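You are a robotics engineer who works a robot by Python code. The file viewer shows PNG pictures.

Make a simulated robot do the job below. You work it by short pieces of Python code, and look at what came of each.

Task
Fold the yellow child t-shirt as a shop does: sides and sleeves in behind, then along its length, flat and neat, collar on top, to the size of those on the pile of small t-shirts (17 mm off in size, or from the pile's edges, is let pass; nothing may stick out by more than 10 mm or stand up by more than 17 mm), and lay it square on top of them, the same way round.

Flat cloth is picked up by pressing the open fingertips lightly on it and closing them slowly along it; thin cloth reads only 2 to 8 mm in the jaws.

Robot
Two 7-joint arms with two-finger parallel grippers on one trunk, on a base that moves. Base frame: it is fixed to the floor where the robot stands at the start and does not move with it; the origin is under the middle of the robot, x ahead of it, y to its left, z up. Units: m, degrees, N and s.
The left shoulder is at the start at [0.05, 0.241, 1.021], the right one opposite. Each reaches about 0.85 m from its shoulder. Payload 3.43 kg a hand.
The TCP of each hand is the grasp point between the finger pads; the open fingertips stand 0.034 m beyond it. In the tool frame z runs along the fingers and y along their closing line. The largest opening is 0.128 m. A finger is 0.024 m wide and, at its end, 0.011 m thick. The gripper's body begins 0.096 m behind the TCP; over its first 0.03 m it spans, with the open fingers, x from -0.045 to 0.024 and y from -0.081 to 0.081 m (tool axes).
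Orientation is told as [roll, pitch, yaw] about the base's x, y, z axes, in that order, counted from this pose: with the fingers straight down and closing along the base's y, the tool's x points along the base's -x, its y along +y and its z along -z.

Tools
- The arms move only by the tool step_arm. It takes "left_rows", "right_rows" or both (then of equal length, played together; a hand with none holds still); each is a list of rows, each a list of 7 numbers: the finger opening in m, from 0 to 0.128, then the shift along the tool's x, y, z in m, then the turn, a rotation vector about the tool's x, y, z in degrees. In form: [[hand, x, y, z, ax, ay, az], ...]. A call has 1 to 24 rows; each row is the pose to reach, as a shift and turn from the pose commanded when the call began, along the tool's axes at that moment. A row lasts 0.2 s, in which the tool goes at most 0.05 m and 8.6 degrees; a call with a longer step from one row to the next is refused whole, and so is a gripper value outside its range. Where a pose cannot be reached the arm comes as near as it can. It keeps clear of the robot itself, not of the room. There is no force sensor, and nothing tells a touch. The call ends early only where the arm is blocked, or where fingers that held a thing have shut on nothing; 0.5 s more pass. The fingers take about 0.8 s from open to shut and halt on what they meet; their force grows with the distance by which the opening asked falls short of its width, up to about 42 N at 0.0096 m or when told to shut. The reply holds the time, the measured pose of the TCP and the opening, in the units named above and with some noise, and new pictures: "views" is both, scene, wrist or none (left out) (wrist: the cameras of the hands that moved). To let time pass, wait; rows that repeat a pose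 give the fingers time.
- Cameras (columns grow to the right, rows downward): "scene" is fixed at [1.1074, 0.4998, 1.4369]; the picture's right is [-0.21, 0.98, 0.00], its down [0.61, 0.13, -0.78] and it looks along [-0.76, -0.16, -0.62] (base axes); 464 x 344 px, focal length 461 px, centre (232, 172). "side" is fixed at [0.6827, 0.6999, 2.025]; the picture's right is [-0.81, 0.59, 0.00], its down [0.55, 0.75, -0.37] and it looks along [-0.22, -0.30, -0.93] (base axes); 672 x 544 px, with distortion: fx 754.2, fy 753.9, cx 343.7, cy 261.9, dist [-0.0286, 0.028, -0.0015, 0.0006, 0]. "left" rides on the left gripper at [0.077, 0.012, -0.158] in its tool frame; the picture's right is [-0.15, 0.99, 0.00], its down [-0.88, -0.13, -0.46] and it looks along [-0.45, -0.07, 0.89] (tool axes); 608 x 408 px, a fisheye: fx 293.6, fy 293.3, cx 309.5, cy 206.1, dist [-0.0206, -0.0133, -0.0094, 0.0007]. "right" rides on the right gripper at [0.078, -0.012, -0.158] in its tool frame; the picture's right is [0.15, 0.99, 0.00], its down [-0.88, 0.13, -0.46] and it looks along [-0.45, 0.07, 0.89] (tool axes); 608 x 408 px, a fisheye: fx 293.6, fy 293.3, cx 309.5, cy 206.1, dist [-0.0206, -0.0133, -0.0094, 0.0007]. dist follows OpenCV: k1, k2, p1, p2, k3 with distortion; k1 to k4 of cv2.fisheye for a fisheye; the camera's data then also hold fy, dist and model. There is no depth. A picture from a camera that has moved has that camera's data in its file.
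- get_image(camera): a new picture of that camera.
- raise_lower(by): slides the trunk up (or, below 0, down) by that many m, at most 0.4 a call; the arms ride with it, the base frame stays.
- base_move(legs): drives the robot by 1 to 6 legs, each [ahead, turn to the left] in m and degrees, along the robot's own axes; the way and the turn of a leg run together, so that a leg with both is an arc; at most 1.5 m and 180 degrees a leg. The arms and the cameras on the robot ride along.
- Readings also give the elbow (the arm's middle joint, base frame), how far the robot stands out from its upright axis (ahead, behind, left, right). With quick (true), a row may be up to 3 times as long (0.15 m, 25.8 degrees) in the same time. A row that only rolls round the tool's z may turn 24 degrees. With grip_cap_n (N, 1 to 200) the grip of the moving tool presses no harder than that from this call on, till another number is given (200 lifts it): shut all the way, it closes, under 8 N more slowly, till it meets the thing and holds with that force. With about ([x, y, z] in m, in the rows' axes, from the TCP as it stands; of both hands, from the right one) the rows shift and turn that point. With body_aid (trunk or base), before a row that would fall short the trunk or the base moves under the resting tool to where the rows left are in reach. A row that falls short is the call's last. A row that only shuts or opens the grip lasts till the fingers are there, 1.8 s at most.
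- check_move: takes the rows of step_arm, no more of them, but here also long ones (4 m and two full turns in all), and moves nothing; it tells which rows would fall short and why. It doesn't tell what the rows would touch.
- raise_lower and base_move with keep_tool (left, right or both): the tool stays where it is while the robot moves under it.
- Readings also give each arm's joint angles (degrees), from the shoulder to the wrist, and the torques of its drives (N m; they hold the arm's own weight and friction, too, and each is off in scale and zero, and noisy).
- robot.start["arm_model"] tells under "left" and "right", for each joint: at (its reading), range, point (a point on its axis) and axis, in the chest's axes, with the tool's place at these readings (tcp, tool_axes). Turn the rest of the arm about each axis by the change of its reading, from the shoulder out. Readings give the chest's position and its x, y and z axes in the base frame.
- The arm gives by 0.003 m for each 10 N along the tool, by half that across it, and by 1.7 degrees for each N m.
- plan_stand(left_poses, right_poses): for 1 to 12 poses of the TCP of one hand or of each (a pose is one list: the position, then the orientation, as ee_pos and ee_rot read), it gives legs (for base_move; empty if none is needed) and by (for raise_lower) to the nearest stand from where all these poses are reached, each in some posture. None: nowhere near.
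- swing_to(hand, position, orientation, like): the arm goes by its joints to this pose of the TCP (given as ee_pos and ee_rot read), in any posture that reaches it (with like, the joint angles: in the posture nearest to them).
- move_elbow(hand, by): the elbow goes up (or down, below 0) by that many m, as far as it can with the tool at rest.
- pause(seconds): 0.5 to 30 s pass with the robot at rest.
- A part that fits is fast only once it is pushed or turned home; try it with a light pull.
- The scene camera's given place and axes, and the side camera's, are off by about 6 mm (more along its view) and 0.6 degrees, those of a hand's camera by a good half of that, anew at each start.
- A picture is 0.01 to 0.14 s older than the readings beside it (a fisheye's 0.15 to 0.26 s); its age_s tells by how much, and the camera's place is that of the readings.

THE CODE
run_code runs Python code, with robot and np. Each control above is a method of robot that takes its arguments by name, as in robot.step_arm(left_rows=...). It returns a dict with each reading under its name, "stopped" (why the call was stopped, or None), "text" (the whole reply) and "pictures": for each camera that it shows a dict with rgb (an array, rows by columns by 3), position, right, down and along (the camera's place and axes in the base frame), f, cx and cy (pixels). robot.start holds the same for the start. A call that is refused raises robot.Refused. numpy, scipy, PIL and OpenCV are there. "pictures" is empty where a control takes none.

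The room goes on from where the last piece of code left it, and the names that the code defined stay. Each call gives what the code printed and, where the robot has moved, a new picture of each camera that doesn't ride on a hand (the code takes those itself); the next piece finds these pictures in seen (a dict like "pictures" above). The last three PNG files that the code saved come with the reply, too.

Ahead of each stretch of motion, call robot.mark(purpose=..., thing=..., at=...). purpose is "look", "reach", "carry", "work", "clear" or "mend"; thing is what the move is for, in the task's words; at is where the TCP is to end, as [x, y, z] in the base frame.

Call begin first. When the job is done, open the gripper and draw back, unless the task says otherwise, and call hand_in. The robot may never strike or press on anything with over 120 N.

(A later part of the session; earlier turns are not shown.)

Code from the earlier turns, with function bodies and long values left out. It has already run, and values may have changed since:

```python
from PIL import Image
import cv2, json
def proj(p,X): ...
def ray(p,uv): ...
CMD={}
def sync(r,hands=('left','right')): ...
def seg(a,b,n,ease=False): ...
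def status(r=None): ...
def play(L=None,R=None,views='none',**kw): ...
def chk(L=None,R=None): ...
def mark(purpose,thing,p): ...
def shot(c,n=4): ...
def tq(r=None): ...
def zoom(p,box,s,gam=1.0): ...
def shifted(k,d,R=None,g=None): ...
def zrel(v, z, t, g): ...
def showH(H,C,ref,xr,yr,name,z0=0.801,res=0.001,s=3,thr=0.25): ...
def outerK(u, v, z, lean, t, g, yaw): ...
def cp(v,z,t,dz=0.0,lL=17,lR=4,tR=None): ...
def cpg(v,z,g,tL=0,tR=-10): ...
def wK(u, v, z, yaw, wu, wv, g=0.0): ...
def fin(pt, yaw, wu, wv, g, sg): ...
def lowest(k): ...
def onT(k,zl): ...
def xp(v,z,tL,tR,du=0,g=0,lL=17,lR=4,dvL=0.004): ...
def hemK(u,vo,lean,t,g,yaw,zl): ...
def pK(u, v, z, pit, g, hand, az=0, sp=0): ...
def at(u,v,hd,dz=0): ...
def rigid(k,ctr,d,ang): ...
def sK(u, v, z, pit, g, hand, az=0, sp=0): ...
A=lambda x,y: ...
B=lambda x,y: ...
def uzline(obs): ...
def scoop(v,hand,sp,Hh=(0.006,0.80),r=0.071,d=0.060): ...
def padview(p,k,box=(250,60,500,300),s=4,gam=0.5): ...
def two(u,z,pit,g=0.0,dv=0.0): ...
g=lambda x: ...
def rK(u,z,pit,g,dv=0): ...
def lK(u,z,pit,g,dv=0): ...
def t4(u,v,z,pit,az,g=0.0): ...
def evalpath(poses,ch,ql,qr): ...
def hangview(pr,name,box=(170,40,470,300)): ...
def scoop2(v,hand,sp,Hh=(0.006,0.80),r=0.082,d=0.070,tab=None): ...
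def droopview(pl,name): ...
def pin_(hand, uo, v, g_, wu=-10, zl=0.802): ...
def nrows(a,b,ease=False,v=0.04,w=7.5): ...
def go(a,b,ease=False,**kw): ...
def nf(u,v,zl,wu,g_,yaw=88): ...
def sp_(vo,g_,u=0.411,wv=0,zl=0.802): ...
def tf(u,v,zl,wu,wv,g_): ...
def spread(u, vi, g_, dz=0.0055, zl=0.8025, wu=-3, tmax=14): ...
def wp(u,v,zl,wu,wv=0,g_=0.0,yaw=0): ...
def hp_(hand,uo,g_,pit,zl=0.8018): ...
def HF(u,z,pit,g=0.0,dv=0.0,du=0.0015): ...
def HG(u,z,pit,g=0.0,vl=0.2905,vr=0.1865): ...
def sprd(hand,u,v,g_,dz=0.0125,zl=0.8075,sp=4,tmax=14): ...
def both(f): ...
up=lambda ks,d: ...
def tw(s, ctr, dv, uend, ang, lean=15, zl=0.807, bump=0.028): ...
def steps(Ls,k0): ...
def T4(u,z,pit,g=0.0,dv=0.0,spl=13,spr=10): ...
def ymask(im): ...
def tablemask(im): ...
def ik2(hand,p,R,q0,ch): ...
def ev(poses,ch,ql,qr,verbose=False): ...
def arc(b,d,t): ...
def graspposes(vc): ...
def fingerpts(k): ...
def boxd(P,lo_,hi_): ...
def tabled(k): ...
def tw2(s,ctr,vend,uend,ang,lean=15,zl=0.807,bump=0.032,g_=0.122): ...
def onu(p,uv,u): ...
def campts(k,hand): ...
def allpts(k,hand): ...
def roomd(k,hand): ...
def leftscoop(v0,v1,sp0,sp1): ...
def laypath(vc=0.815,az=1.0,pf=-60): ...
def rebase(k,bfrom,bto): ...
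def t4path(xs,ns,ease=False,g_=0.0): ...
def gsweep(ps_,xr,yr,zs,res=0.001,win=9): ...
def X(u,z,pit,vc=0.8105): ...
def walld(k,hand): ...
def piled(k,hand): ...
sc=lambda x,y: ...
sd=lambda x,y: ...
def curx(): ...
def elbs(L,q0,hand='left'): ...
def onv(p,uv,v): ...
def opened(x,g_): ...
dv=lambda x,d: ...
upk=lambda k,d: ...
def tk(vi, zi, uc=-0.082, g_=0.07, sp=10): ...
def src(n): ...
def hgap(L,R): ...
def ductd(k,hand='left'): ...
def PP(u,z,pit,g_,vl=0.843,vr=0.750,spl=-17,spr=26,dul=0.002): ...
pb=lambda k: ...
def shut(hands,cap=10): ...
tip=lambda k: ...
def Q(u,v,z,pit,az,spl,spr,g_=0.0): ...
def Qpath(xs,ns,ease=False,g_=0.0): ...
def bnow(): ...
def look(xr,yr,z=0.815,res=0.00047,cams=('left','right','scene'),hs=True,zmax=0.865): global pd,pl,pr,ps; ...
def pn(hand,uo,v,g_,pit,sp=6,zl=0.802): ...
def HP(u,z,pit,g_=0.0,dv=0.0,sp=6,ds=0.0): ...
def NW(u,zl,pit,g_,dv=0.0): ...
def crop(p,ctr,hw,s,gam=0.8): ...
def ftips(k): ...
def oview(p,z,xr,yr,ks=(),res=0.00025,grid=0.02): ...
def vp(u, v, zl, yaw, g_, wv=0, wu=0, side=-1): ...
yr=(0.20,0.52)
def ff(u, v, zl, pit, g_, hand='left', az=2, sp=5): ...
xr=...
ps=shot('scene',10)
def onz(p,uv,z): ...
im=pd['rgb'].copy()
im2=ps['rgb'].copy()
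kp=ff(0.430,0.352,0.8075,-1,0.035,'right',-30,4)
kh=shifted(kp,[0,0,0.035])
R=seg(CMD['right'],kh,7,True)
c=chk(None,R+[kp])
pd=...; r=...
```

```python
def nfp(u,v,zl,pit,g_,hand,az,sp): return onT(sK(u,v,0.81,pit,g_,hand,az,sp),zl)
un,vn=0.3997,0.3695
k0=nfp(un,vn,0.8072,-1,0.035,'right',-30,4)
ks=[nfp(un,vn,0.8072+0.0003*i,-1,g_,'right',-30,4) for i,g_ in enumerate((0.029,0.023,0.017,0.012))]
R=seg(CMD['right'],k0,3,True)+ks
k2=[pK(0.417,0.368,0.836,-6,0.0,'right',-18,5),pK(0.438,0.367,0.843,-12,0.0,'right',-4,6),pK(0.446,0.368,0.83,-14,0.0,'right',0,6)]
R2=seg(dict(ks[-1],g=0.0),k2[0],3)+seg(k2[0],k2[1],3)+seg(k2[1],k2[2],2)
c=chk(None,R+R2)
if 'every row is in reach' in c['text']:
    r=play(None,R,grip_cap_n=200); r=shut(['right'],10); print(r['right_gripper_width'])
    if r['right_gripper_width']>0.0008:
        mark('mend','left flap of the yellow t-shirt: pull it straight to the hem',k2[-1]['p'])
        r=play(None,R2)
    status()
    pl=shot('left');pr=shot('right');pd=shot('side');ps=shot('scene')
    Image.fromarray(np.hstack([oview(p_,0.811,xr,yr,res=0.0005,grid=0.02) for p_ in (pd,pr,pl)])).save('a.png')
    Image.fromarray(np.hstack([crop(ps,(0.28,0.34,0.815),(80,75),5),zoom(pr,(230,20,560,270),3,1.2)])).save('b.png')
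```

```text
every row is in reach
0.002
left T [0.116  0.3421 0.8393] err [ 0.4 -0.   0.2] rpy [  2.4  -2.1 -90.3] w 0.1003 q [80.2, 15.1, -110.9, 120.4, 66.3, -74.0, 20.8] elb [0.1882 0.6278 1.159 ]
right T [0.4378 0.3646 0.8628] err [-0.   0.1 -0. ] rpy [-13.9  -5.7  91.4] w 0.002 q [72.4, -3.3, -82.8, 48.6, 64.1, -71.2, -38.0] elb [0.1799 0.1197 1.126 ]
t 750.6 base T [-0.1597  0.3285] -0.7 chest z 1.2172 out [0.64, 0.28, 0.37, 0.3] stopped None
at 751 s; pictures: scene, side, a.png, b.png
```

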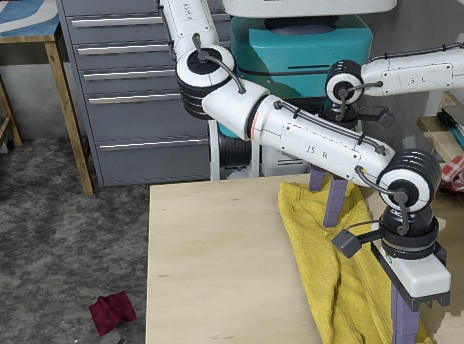

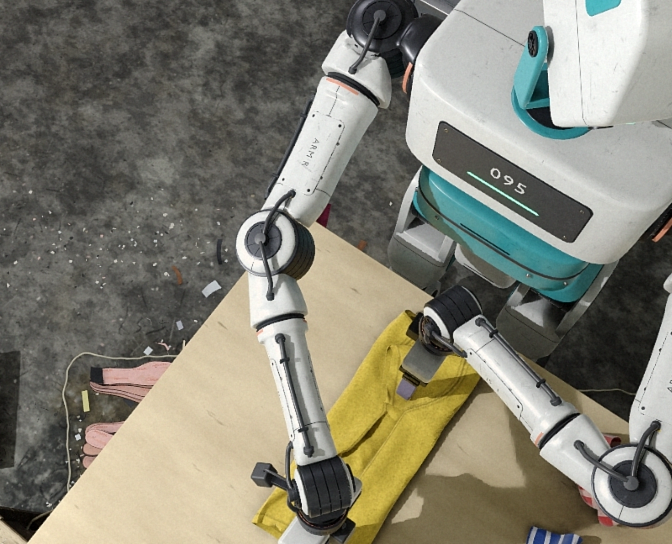

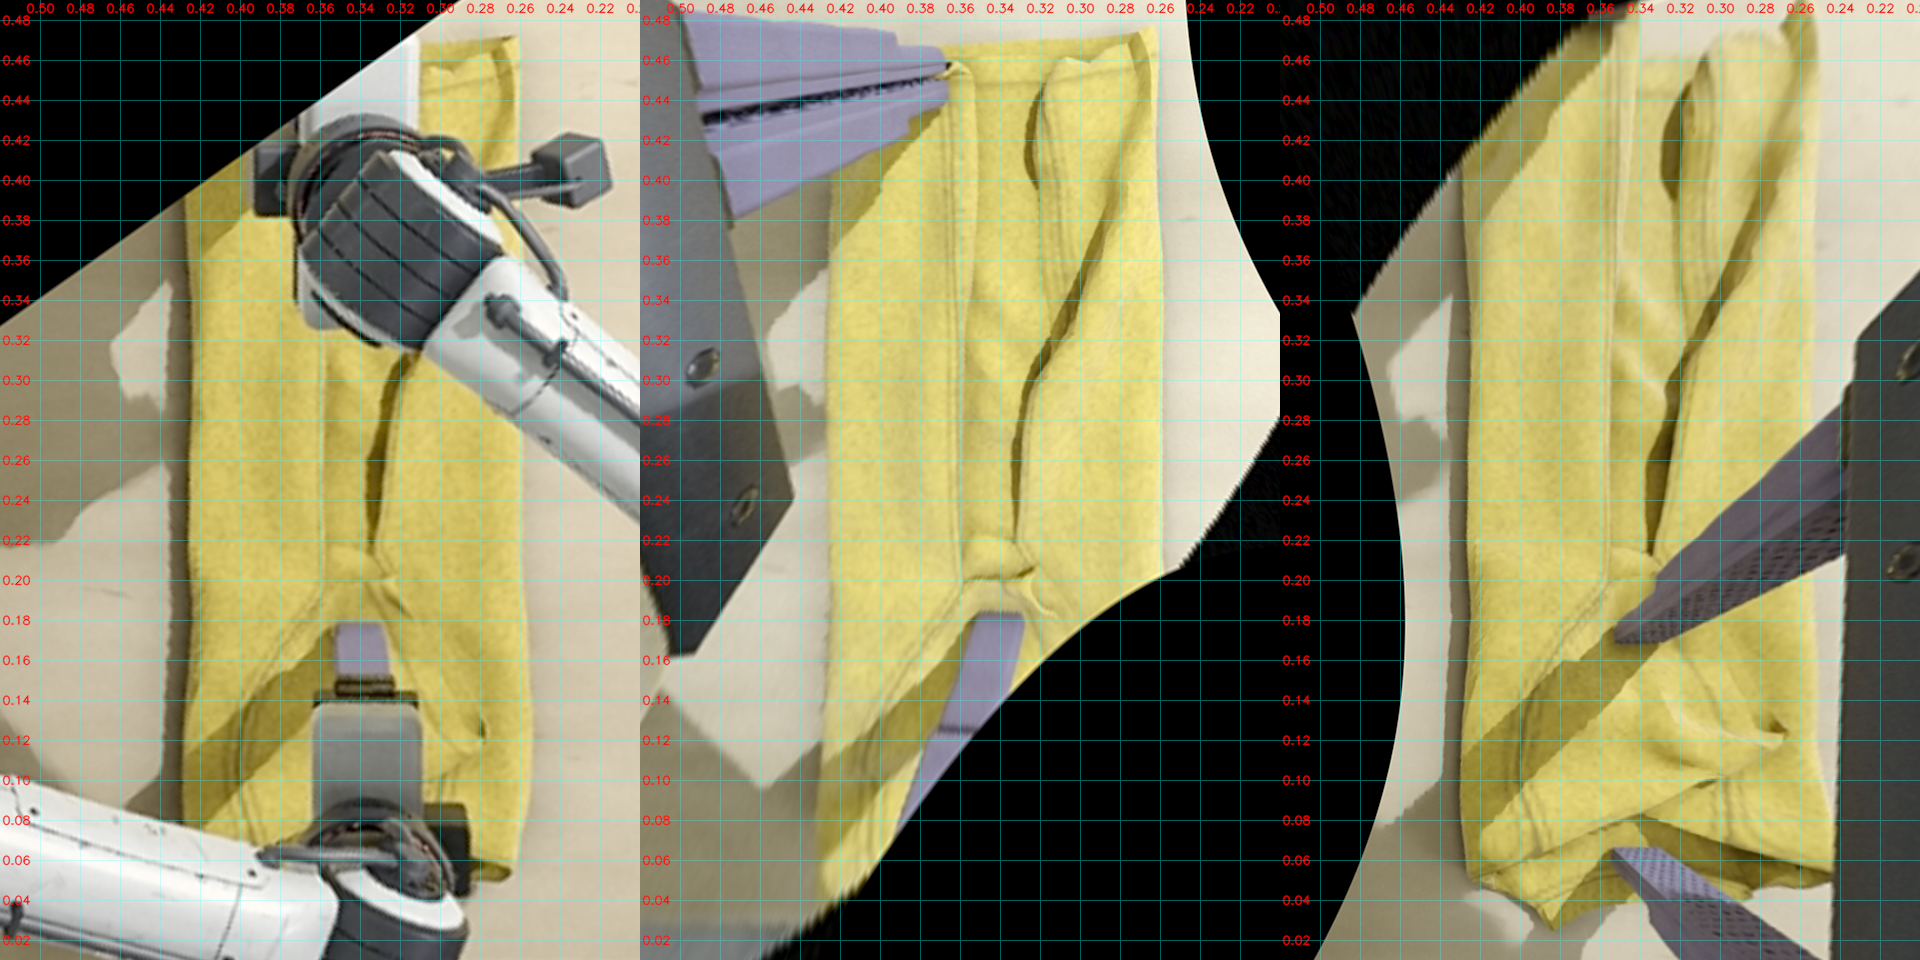

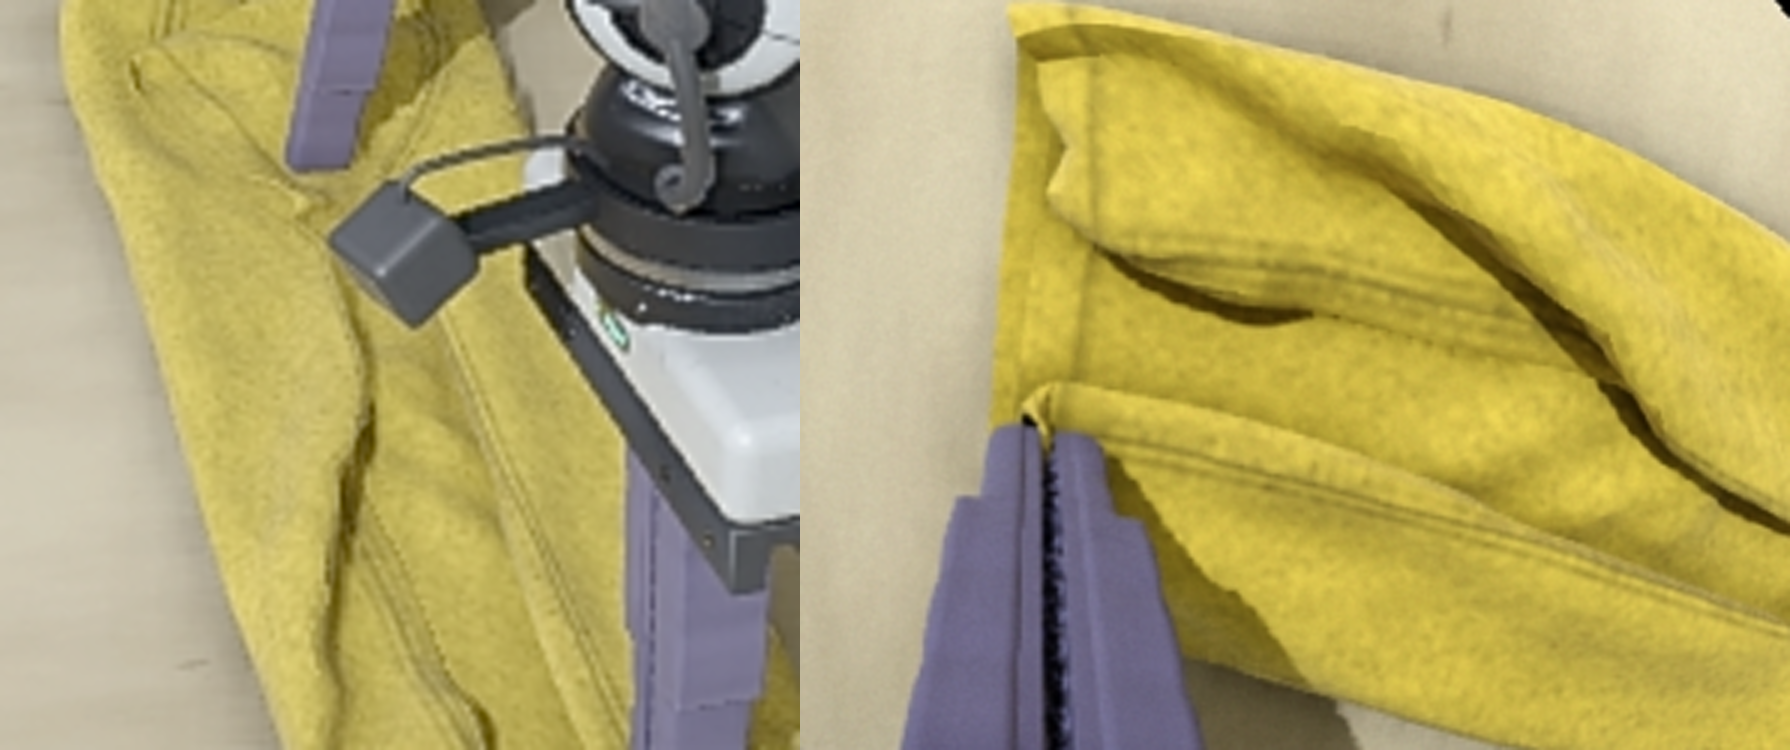

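```python
ks=[pK(0.446,0.370,0.8175,-13,0.0,'right',0,6),nfp(0.439,0.370,0.8125,-12,0.026,'right',0,5),nfp(0.468,0.370,0.811,-16,0.026,'right',0,5),nfp(0.462,0.365,0.845,-14,0.03,'right',0,6)]
kp=nfp(0.436,0.299,0.809,-1,0.036,'right',-4,4); kh=shifted(kp,[0,0,0.035])
R=seg(CMD['right'],ks[0],2)+seg(ks[0],ks[1],3)+seg(ks[1],ks[2],3)+seg(ks[2],ks[3],2)+seg(ks[3],kh,4,True)
c=chk(None,R+[kp])
if 'every row is in reach' in c['text']:
    mark('mend','right flap of the yellow t-shirt: reach its hem corner',kp['p'])
    r=play(None,R,grip_cap_n=200); status()
    pr=shot('right',8);pd=shot('side',8);pl=shot('left',6)
    xr2=(0.28,0.50); yr2=(0.23,0.45)
    Image.fromarray(np.hstack([oview(p_,0.816,xr2,yr2,[kp],res=0.00025) for p_ in (pd,pr)])).save('a.png')
    Image.fromarray(zoom(pr,(200,30,530,300),4,1.3)).save('b.png')
```

```text
every row is in reach
left T [0.116  0.3421 0.8393] err [ 0.4 -0.   0.2] rpy [  2.4  -2.1 -90.3] w 0.1003 q [80.2, 15.1, -110.9, 120.4, 66.3, -74.0, 20.8] elb [0.1882 0.6278 1.159 ]
right T [0.4536 0.2956 0.8795] err [0.4 0.2 0.2] rpy [-1.1 -4.1 86.1] w 0.036 q [76.2, -7.3, -74.6, 25.3, 71.5, -81.5, -55.2] elb [0.1828 0.1408 1.15  ]
t 753.7 base T [-0.1597  0.3285] -0.7 chest z 1.2172 out [0.68, 0.28, 0.37, 0.3] stopped None
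at 754 s; pictures: scene, side, a.png, b.png
```

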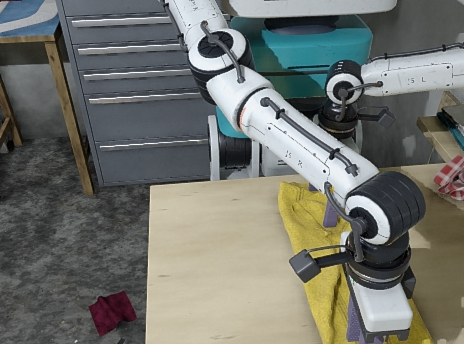

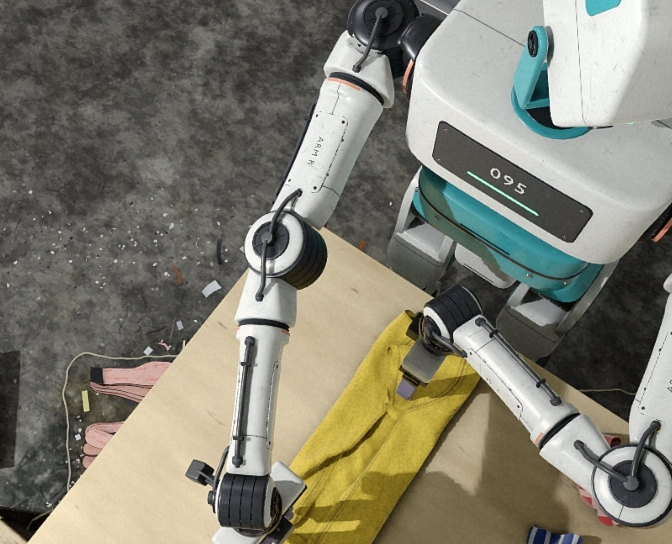

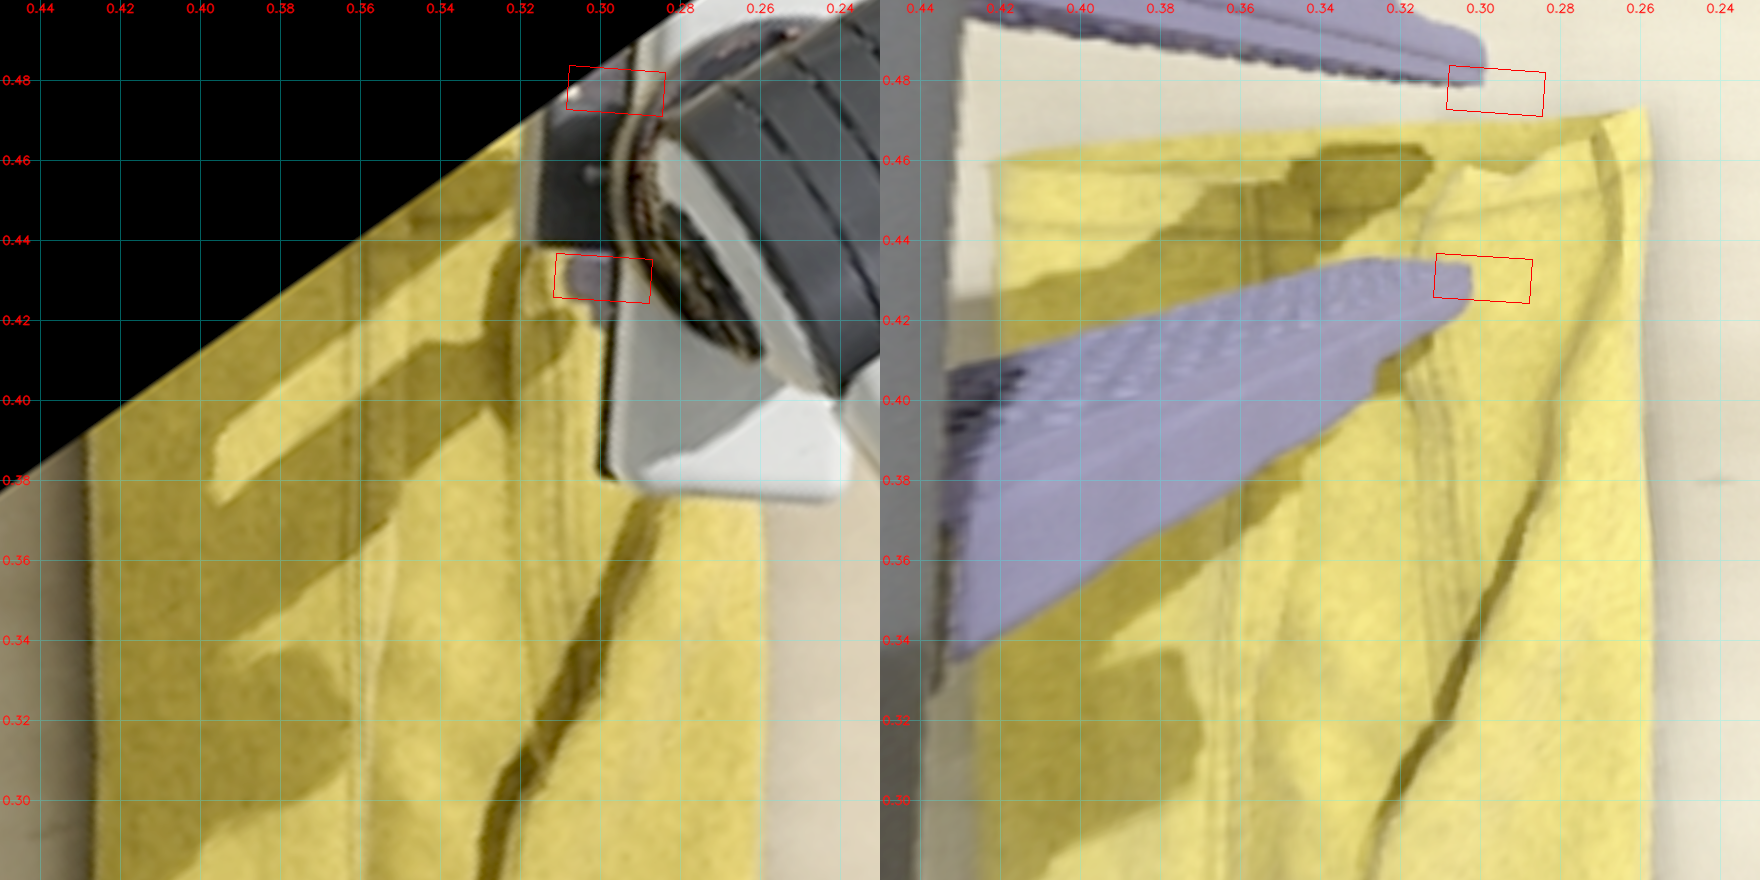

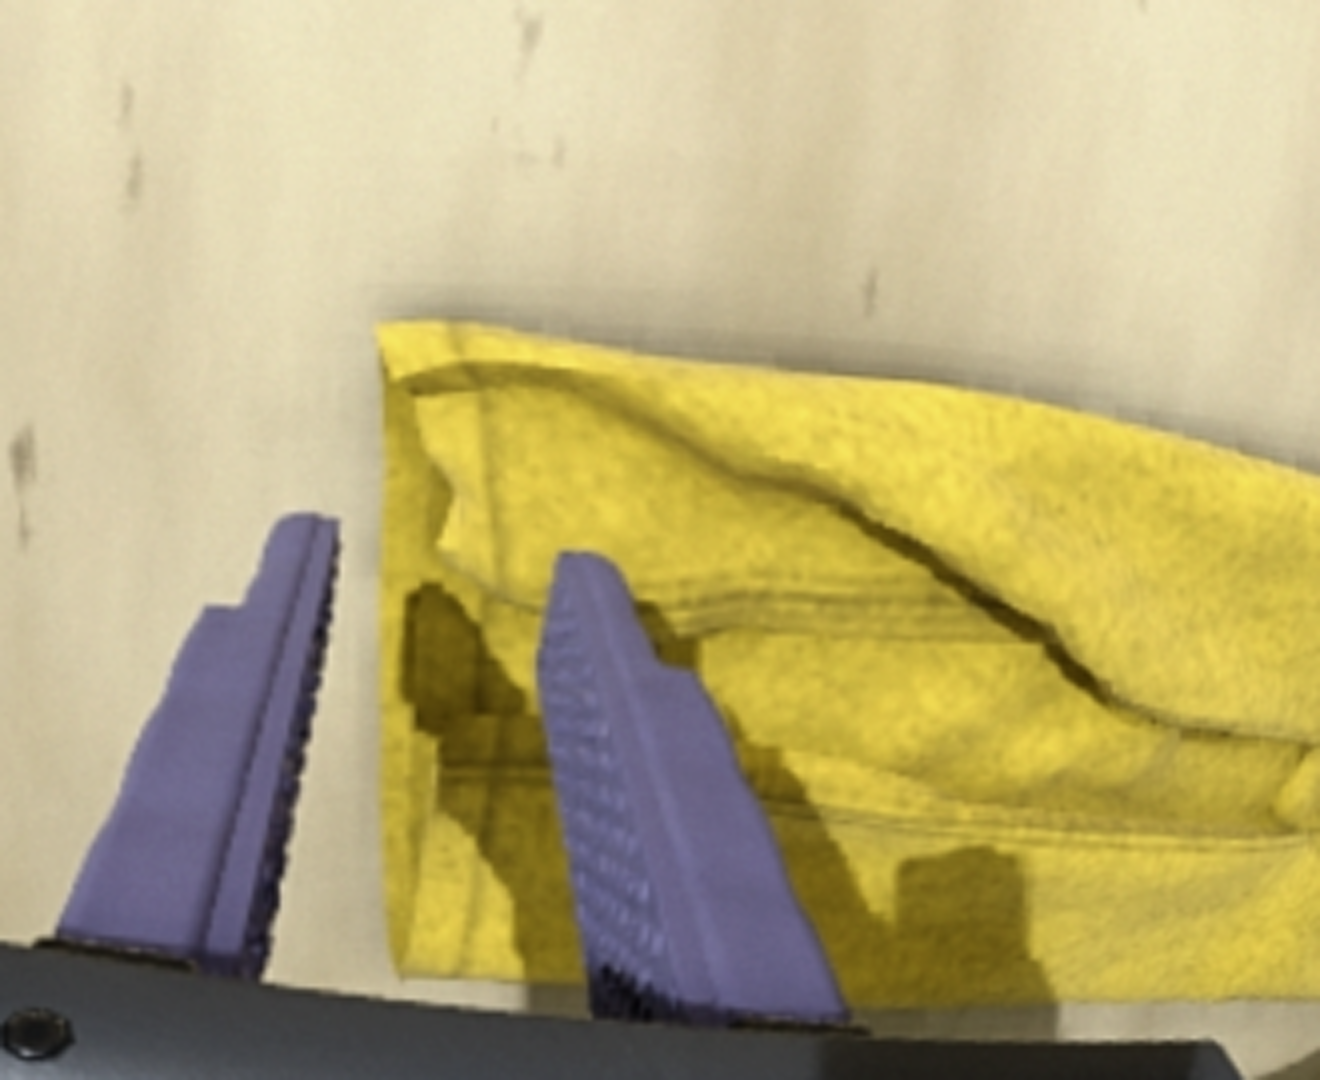

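```python
un,vn=0.435,0.298
k0=nfp(un,vn,0.8085,-1,0.033,'right',-4,4)
ks=[nfp(un,vn,0.8085+0.0002*i,-1,g_,'right',-4,4) for i,g_ in enumerate((0.028,0.022,0.017,0.012))]
R=seg(CMD['right'],k0,3,True)+ks
k2=[pK(0.447,0.303,0.838,-6,0.0,'right',-3,5),pK(0.454,0.314,0.846,-10,0.0,'right',0,6),pK(0.457,0.318,0.831,-13,0.0,'right',0,6)]
R2=seg(dict(ks[-1],g=0.0),k2[0],3)+seg(k2[0],k2[1],2)+seg(k2[1],k2[2],2)
c=chk(None,R+R2)
if 'every row is in reach' in c['text']:
    r=play(None,R,grip_cap_n=200); r=shut(['right'],10); print(r['right_gripper_width'])
    if r['right_gripper_width']>0.0008:
        mark('mend','right flap of the yellow t-shirt: pull it straight to the hem',k2[-1]['p'])
        r=play(None,R2)
    status()
    pl=shot('left');pr=shot('right');pd=shot('side');ps=shot('scene')
    Image.fromarray(np.hstack([oview(p_,0.811,xr,yr,res=0.0005,grid=0.02) for p_ in (pd,pr,pl)])).save('a.png')
    Image.fromarray(zoom(pr,(230,20,560,270),4,1.2)).save('b.png')
```

```text
every row is in reach
0.0036
left T [0.1161 0.3421 0.8393] err [0.5 0.  0.2] rpy [  2.4  -2.1 -90.3] w 0.1003 q [80.2, 15.1, -110.9, 120.4, 66.3, -74.0, 20.8] elb [0.1882 0.6278 1.159 ]
right T [0.4499 0.3143 0.8643] err [ 0.5 -0.1  0.4] rpy [-13.1  -6.1  91.3] w 0.0036 q [72.1, 3.9, -81.1, 52.5, 65.7, -71.7, -42.0] elb [0.1816 0.0811 1.125 ]
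t 759.2 base T [-0.1597  0.3285] -0.7 chest z 1.2174 out [0.66, 0.28, 0.37, 0.31] stopped None
at 759 s; pictures: scene, side, a.png, b.png
```

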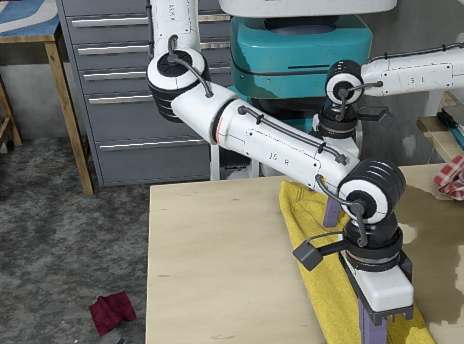

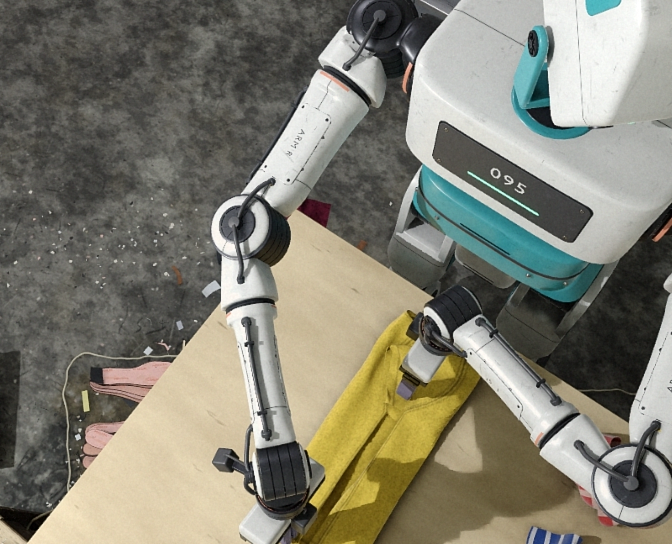

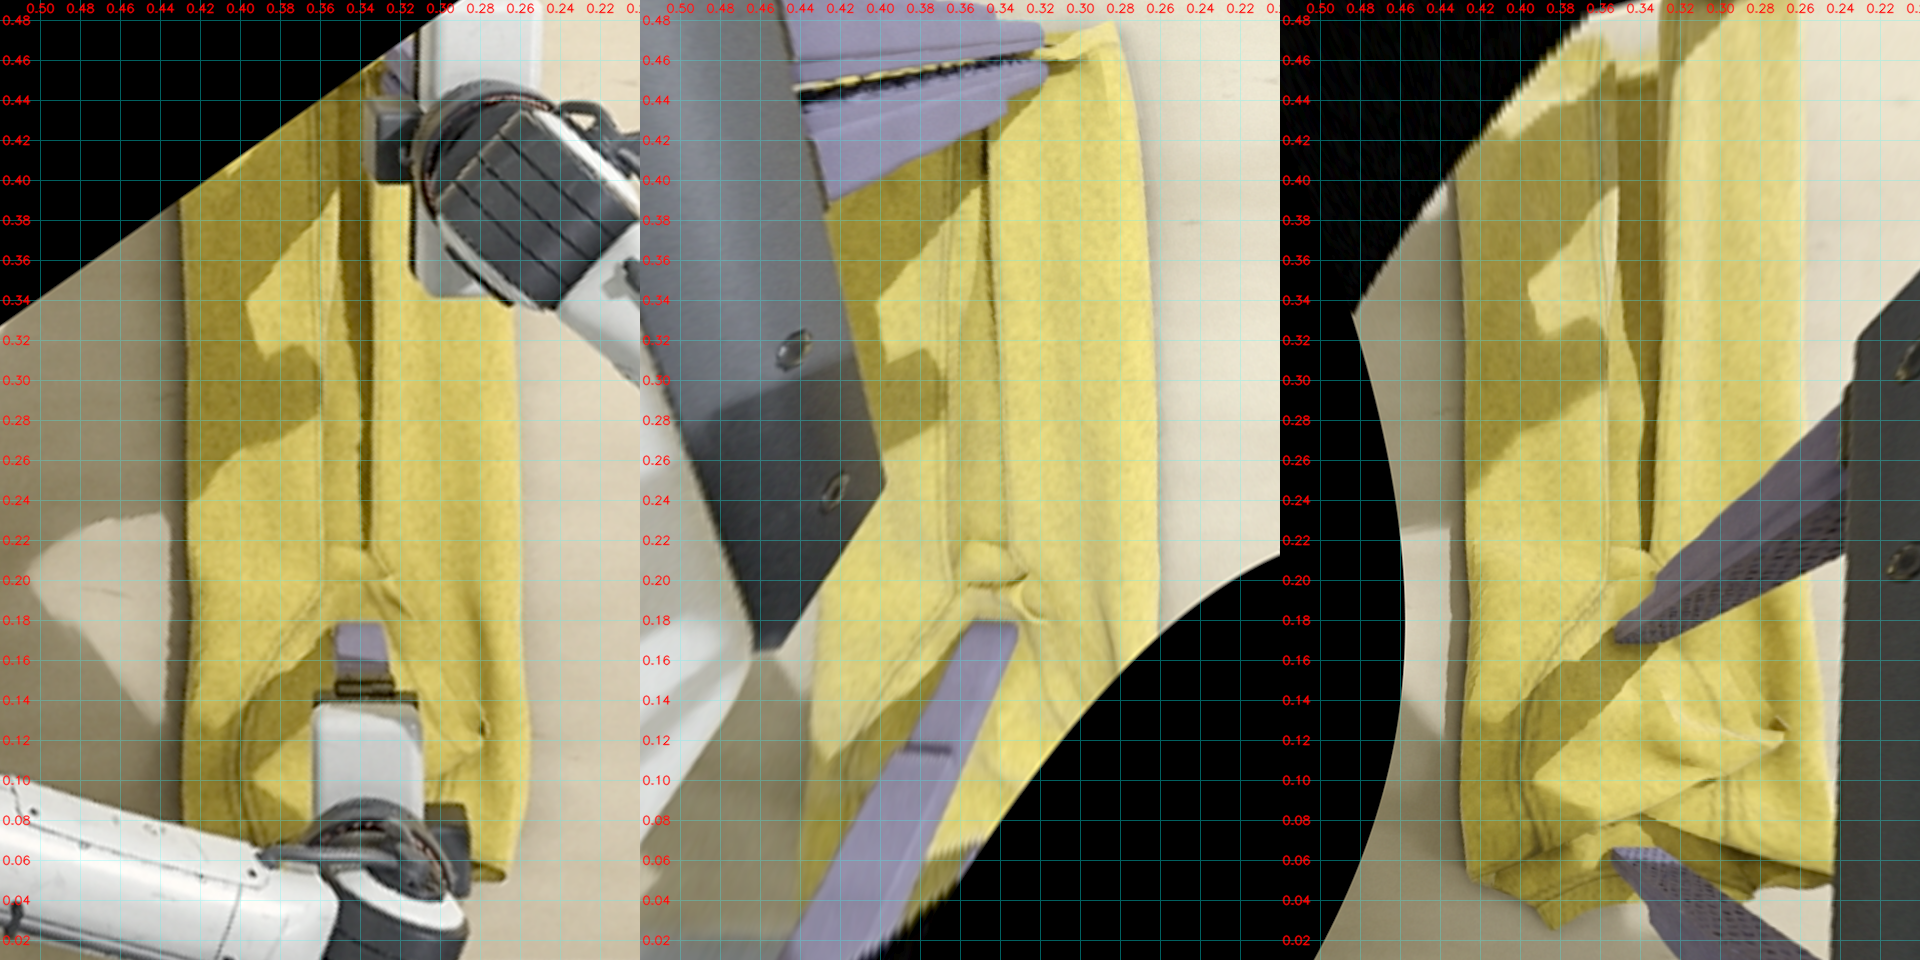

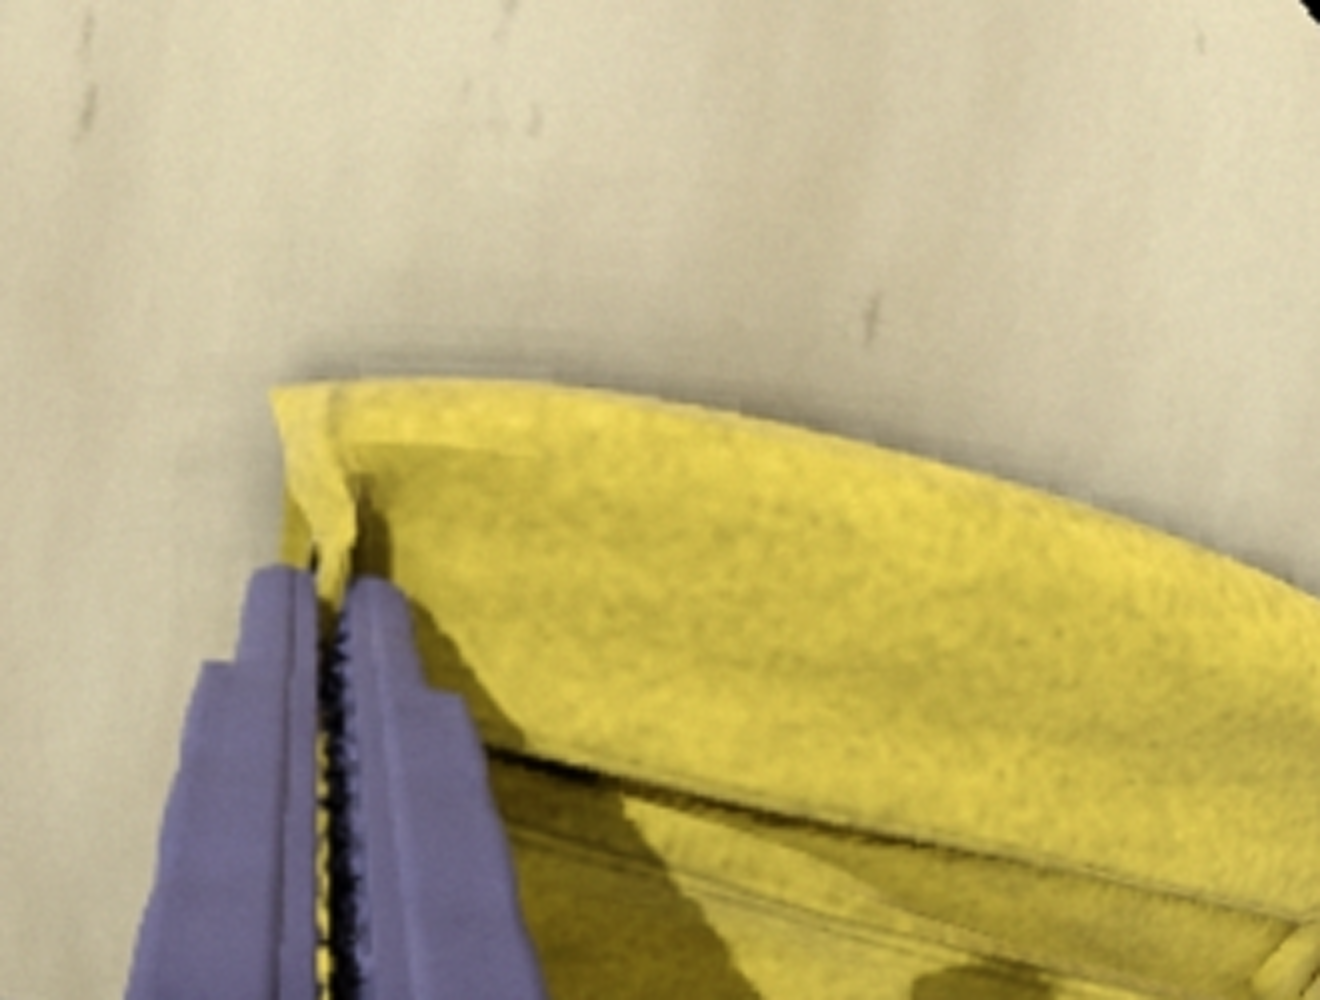

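```python
ks=[pK(0.456,0.305,0.8185,-12,0.0,'right',0,6),nfp(0.449,0.305,0.8135,-11,0.026,'right',0,5),nfp(0.474,0.305,0.812,-15,0.026,'right',0,5),nfp(0.468,0.295,0.85,-13,0.034,'right',0,8),pK(0.44,0.235,0.89,-8,0.038,'right',0,12)]
R=seg(CMD['right'],ks[0],2)+seg(ks[0],ks[1],3)+seg(ks[1],ks[2],3)+seg(ks[2],ks[3],2)+seg(ks[3],ks[4],3)
kl=[shifted(CMD['left'],[0,0,0.04]),pK(0.15,0.385,0.885,-3,0.05,'left',0,6)]
L=[CMD['left']]*8+seg(CMD['left'],kl[0],2)+seg(kl[0],kl[1],3)
c=chk(L,R)
if 'every row is in reach' in c['text']:
    mark('mend','right flap of the yellow t-shirt: lay it down and let go',ks[2]['p'])
    r=play(L,R,grip_cap_n=200); status()
    look((0.01,0.49),(0.21,0.47),z=0.811,res=0.00042,cams=('side','left','right'),zmax=0.85)
    Image.fromarray(np.hstack([crop(ps,(0.12,0.34,0.815),(70,55),7),crop(pl,(0.07,0.33,0.815),(100,96),4)[:770].copy() if False else cv2.resize(crop(pl,(0.07,0.33,0.815),(100,96),4),(802,770))])).save('c.png')
```

```text
every row is in reach
left T [0.1489 0.3887 0.9186] err [ 0.6  0.1 -0.2] rpy [  3.   -6.  -90.3] w 0.0502 q [89.0, 30.9, -103.1, 129.2, 76.5, -74.6, 10.4] elb [0.1668 0.7079 1.208 ]
right T [0.4359 0.2282 0.9235] err [0.5 0.3 0.6] rpy [ -8.3 -12.2  92. ] w 0.0366 q [74.0, 21.2, -74.1, 67.1, 76.1, -78.9, -48.6] elb [ 0.1701 -0.0122  1.141 ]
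t 762.3 base T [-0.1596  0.3285] -0.7 chest z 1.2176 out [0.65, 0.28, 0.45, 0.41] stopped None
at 762 s; pictures: scene, side, a.png, b.png, c.png
```

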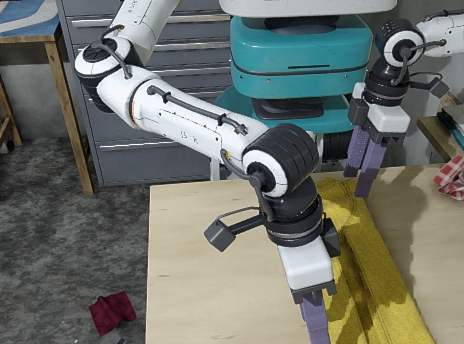

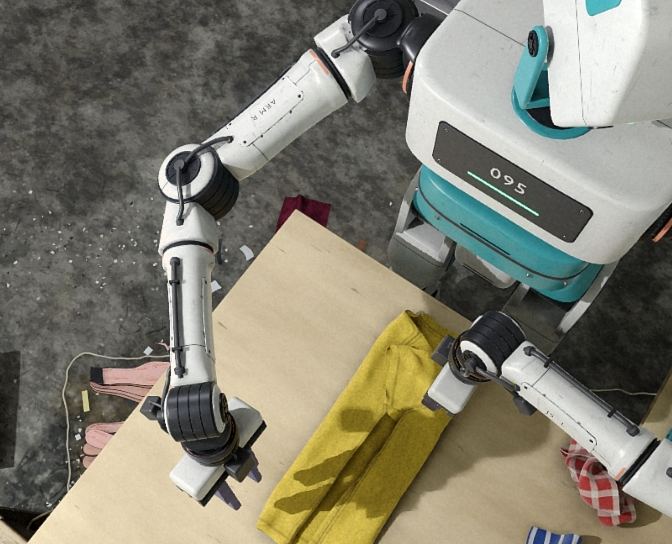

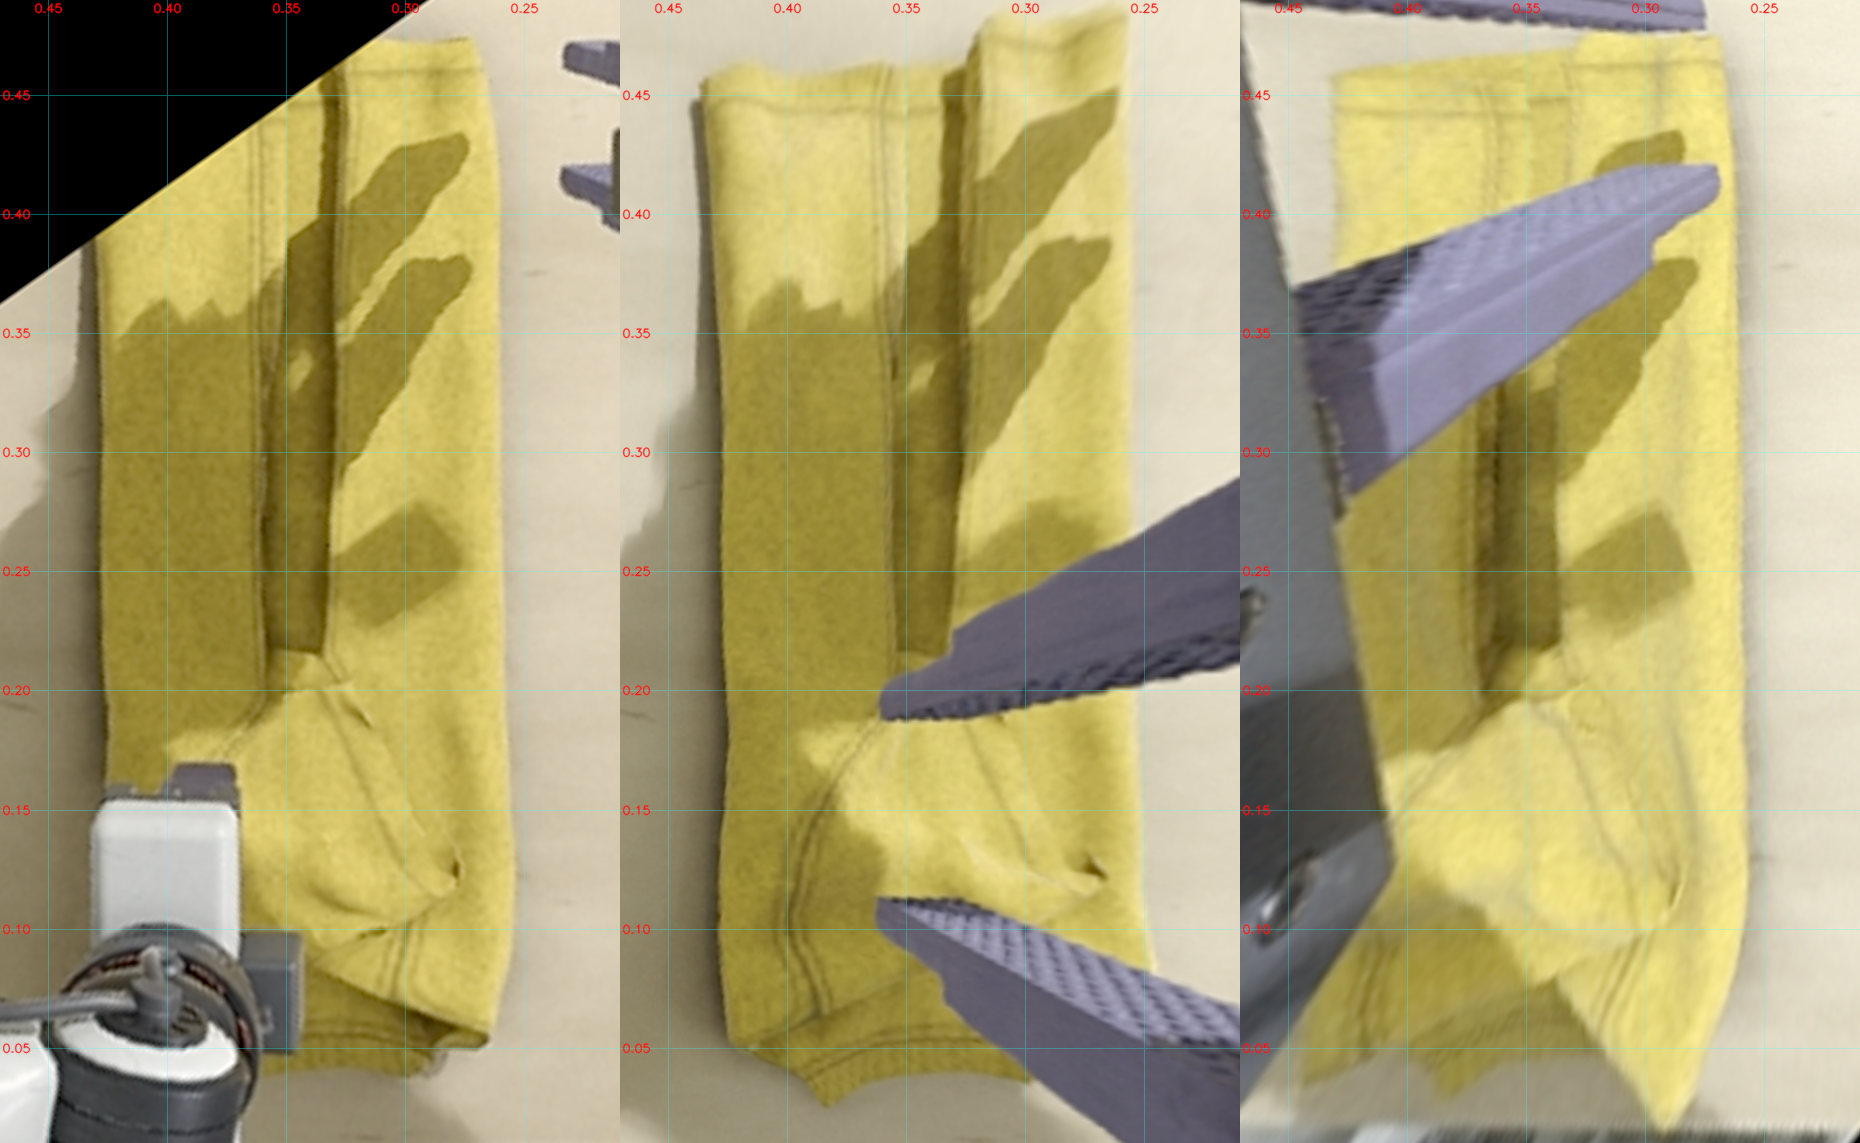

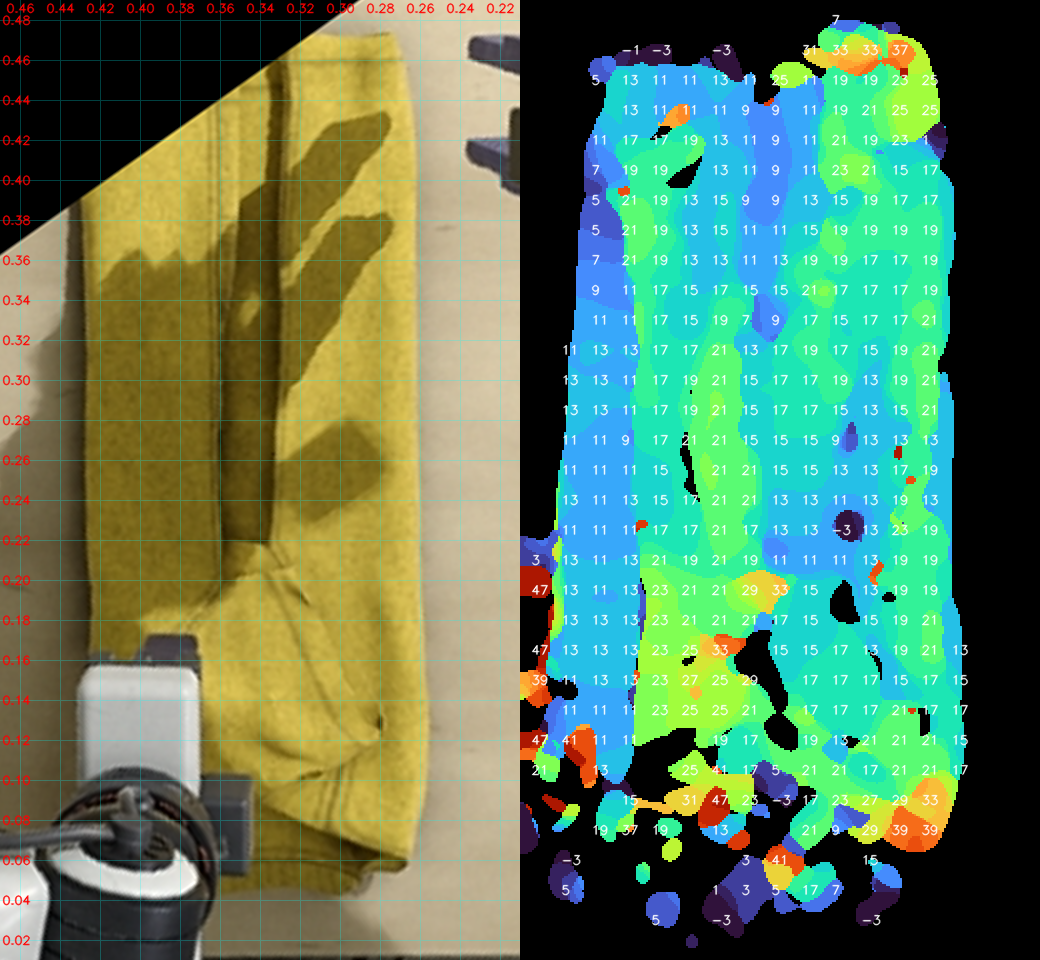

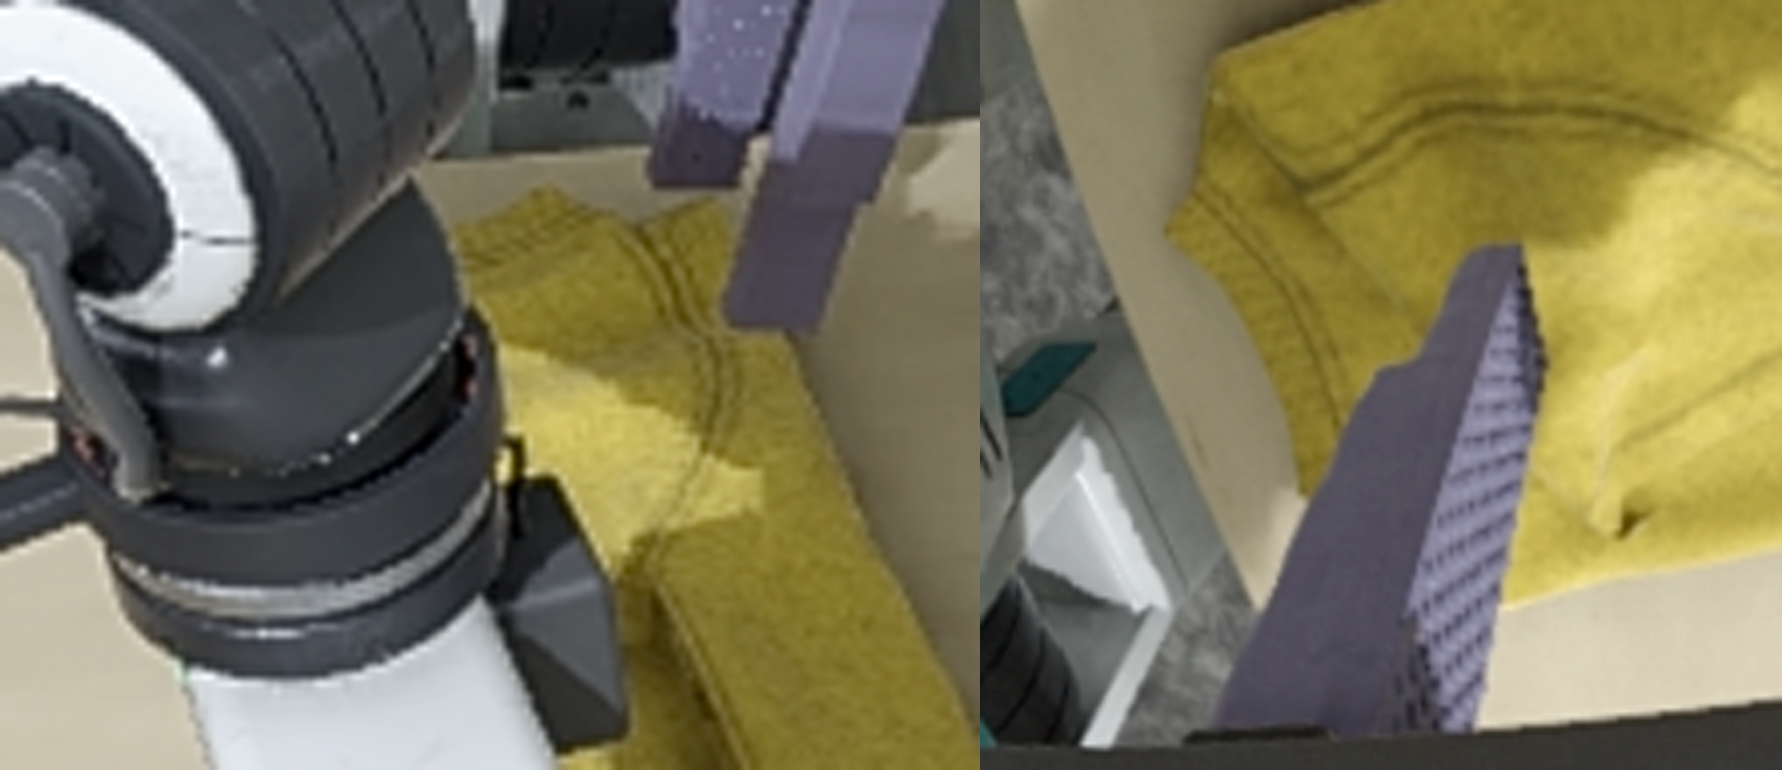

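```python
kh=pK(0.072,0.285,0.872,-4,0.0,'left',0,5)
L=seg(CMD['left'],kh,6,True)
c=chk(L+[shifted(kh,[0,0,-0.065])])
if 'every row is in reach' in c['text']:
    mark('work','yellow t-shirt: press the right shoulder corner flat',shifted(kh,[0,0,-0.065])['p'])
    r=play(L,grip_cap_n=200); status()
    pl=shot('left',8);pr=shot('right',8);pd=shot('side',8);ps=shot('scene',8)
    Image.fromarray(np.hstack([crop(pl,(0.06,0.29,0.815),(80,70),6,0.7),crop(pr,(0.06,0.29,0.815),(40,35),12,0.9)])).save('a.png')
```

```text
every row is in reach
left T [0.0703 0.2872 0.9054] err [ 0.7 -0.7 -0.4] rpy [  3.9  -4.9 -90.2] w 0.0 q [84.9, 4.2, -102.7, 125.0, 72.2, -80.3, 33.6] elb [0.1984 0.5673 1.184 ]
right T [0.4359 0.2279 0.9234] err [ 0.5 -0.   0.5] rpy [ -8.2 -12.1  91.9] w 0.0366 q [74.2, 21.2, -74.1, 67.0, 76.2, -79.1, -48.6] elb [ 0.1704 -0.0112  1.141 ]
t 763.8 base T [-0.1597  0.3285] -0.7 chest z 1.2163 out [0.65, 0.28, 0.31, 0.41] stopped None
at 764 s; pictures: scene, side, a.png
```

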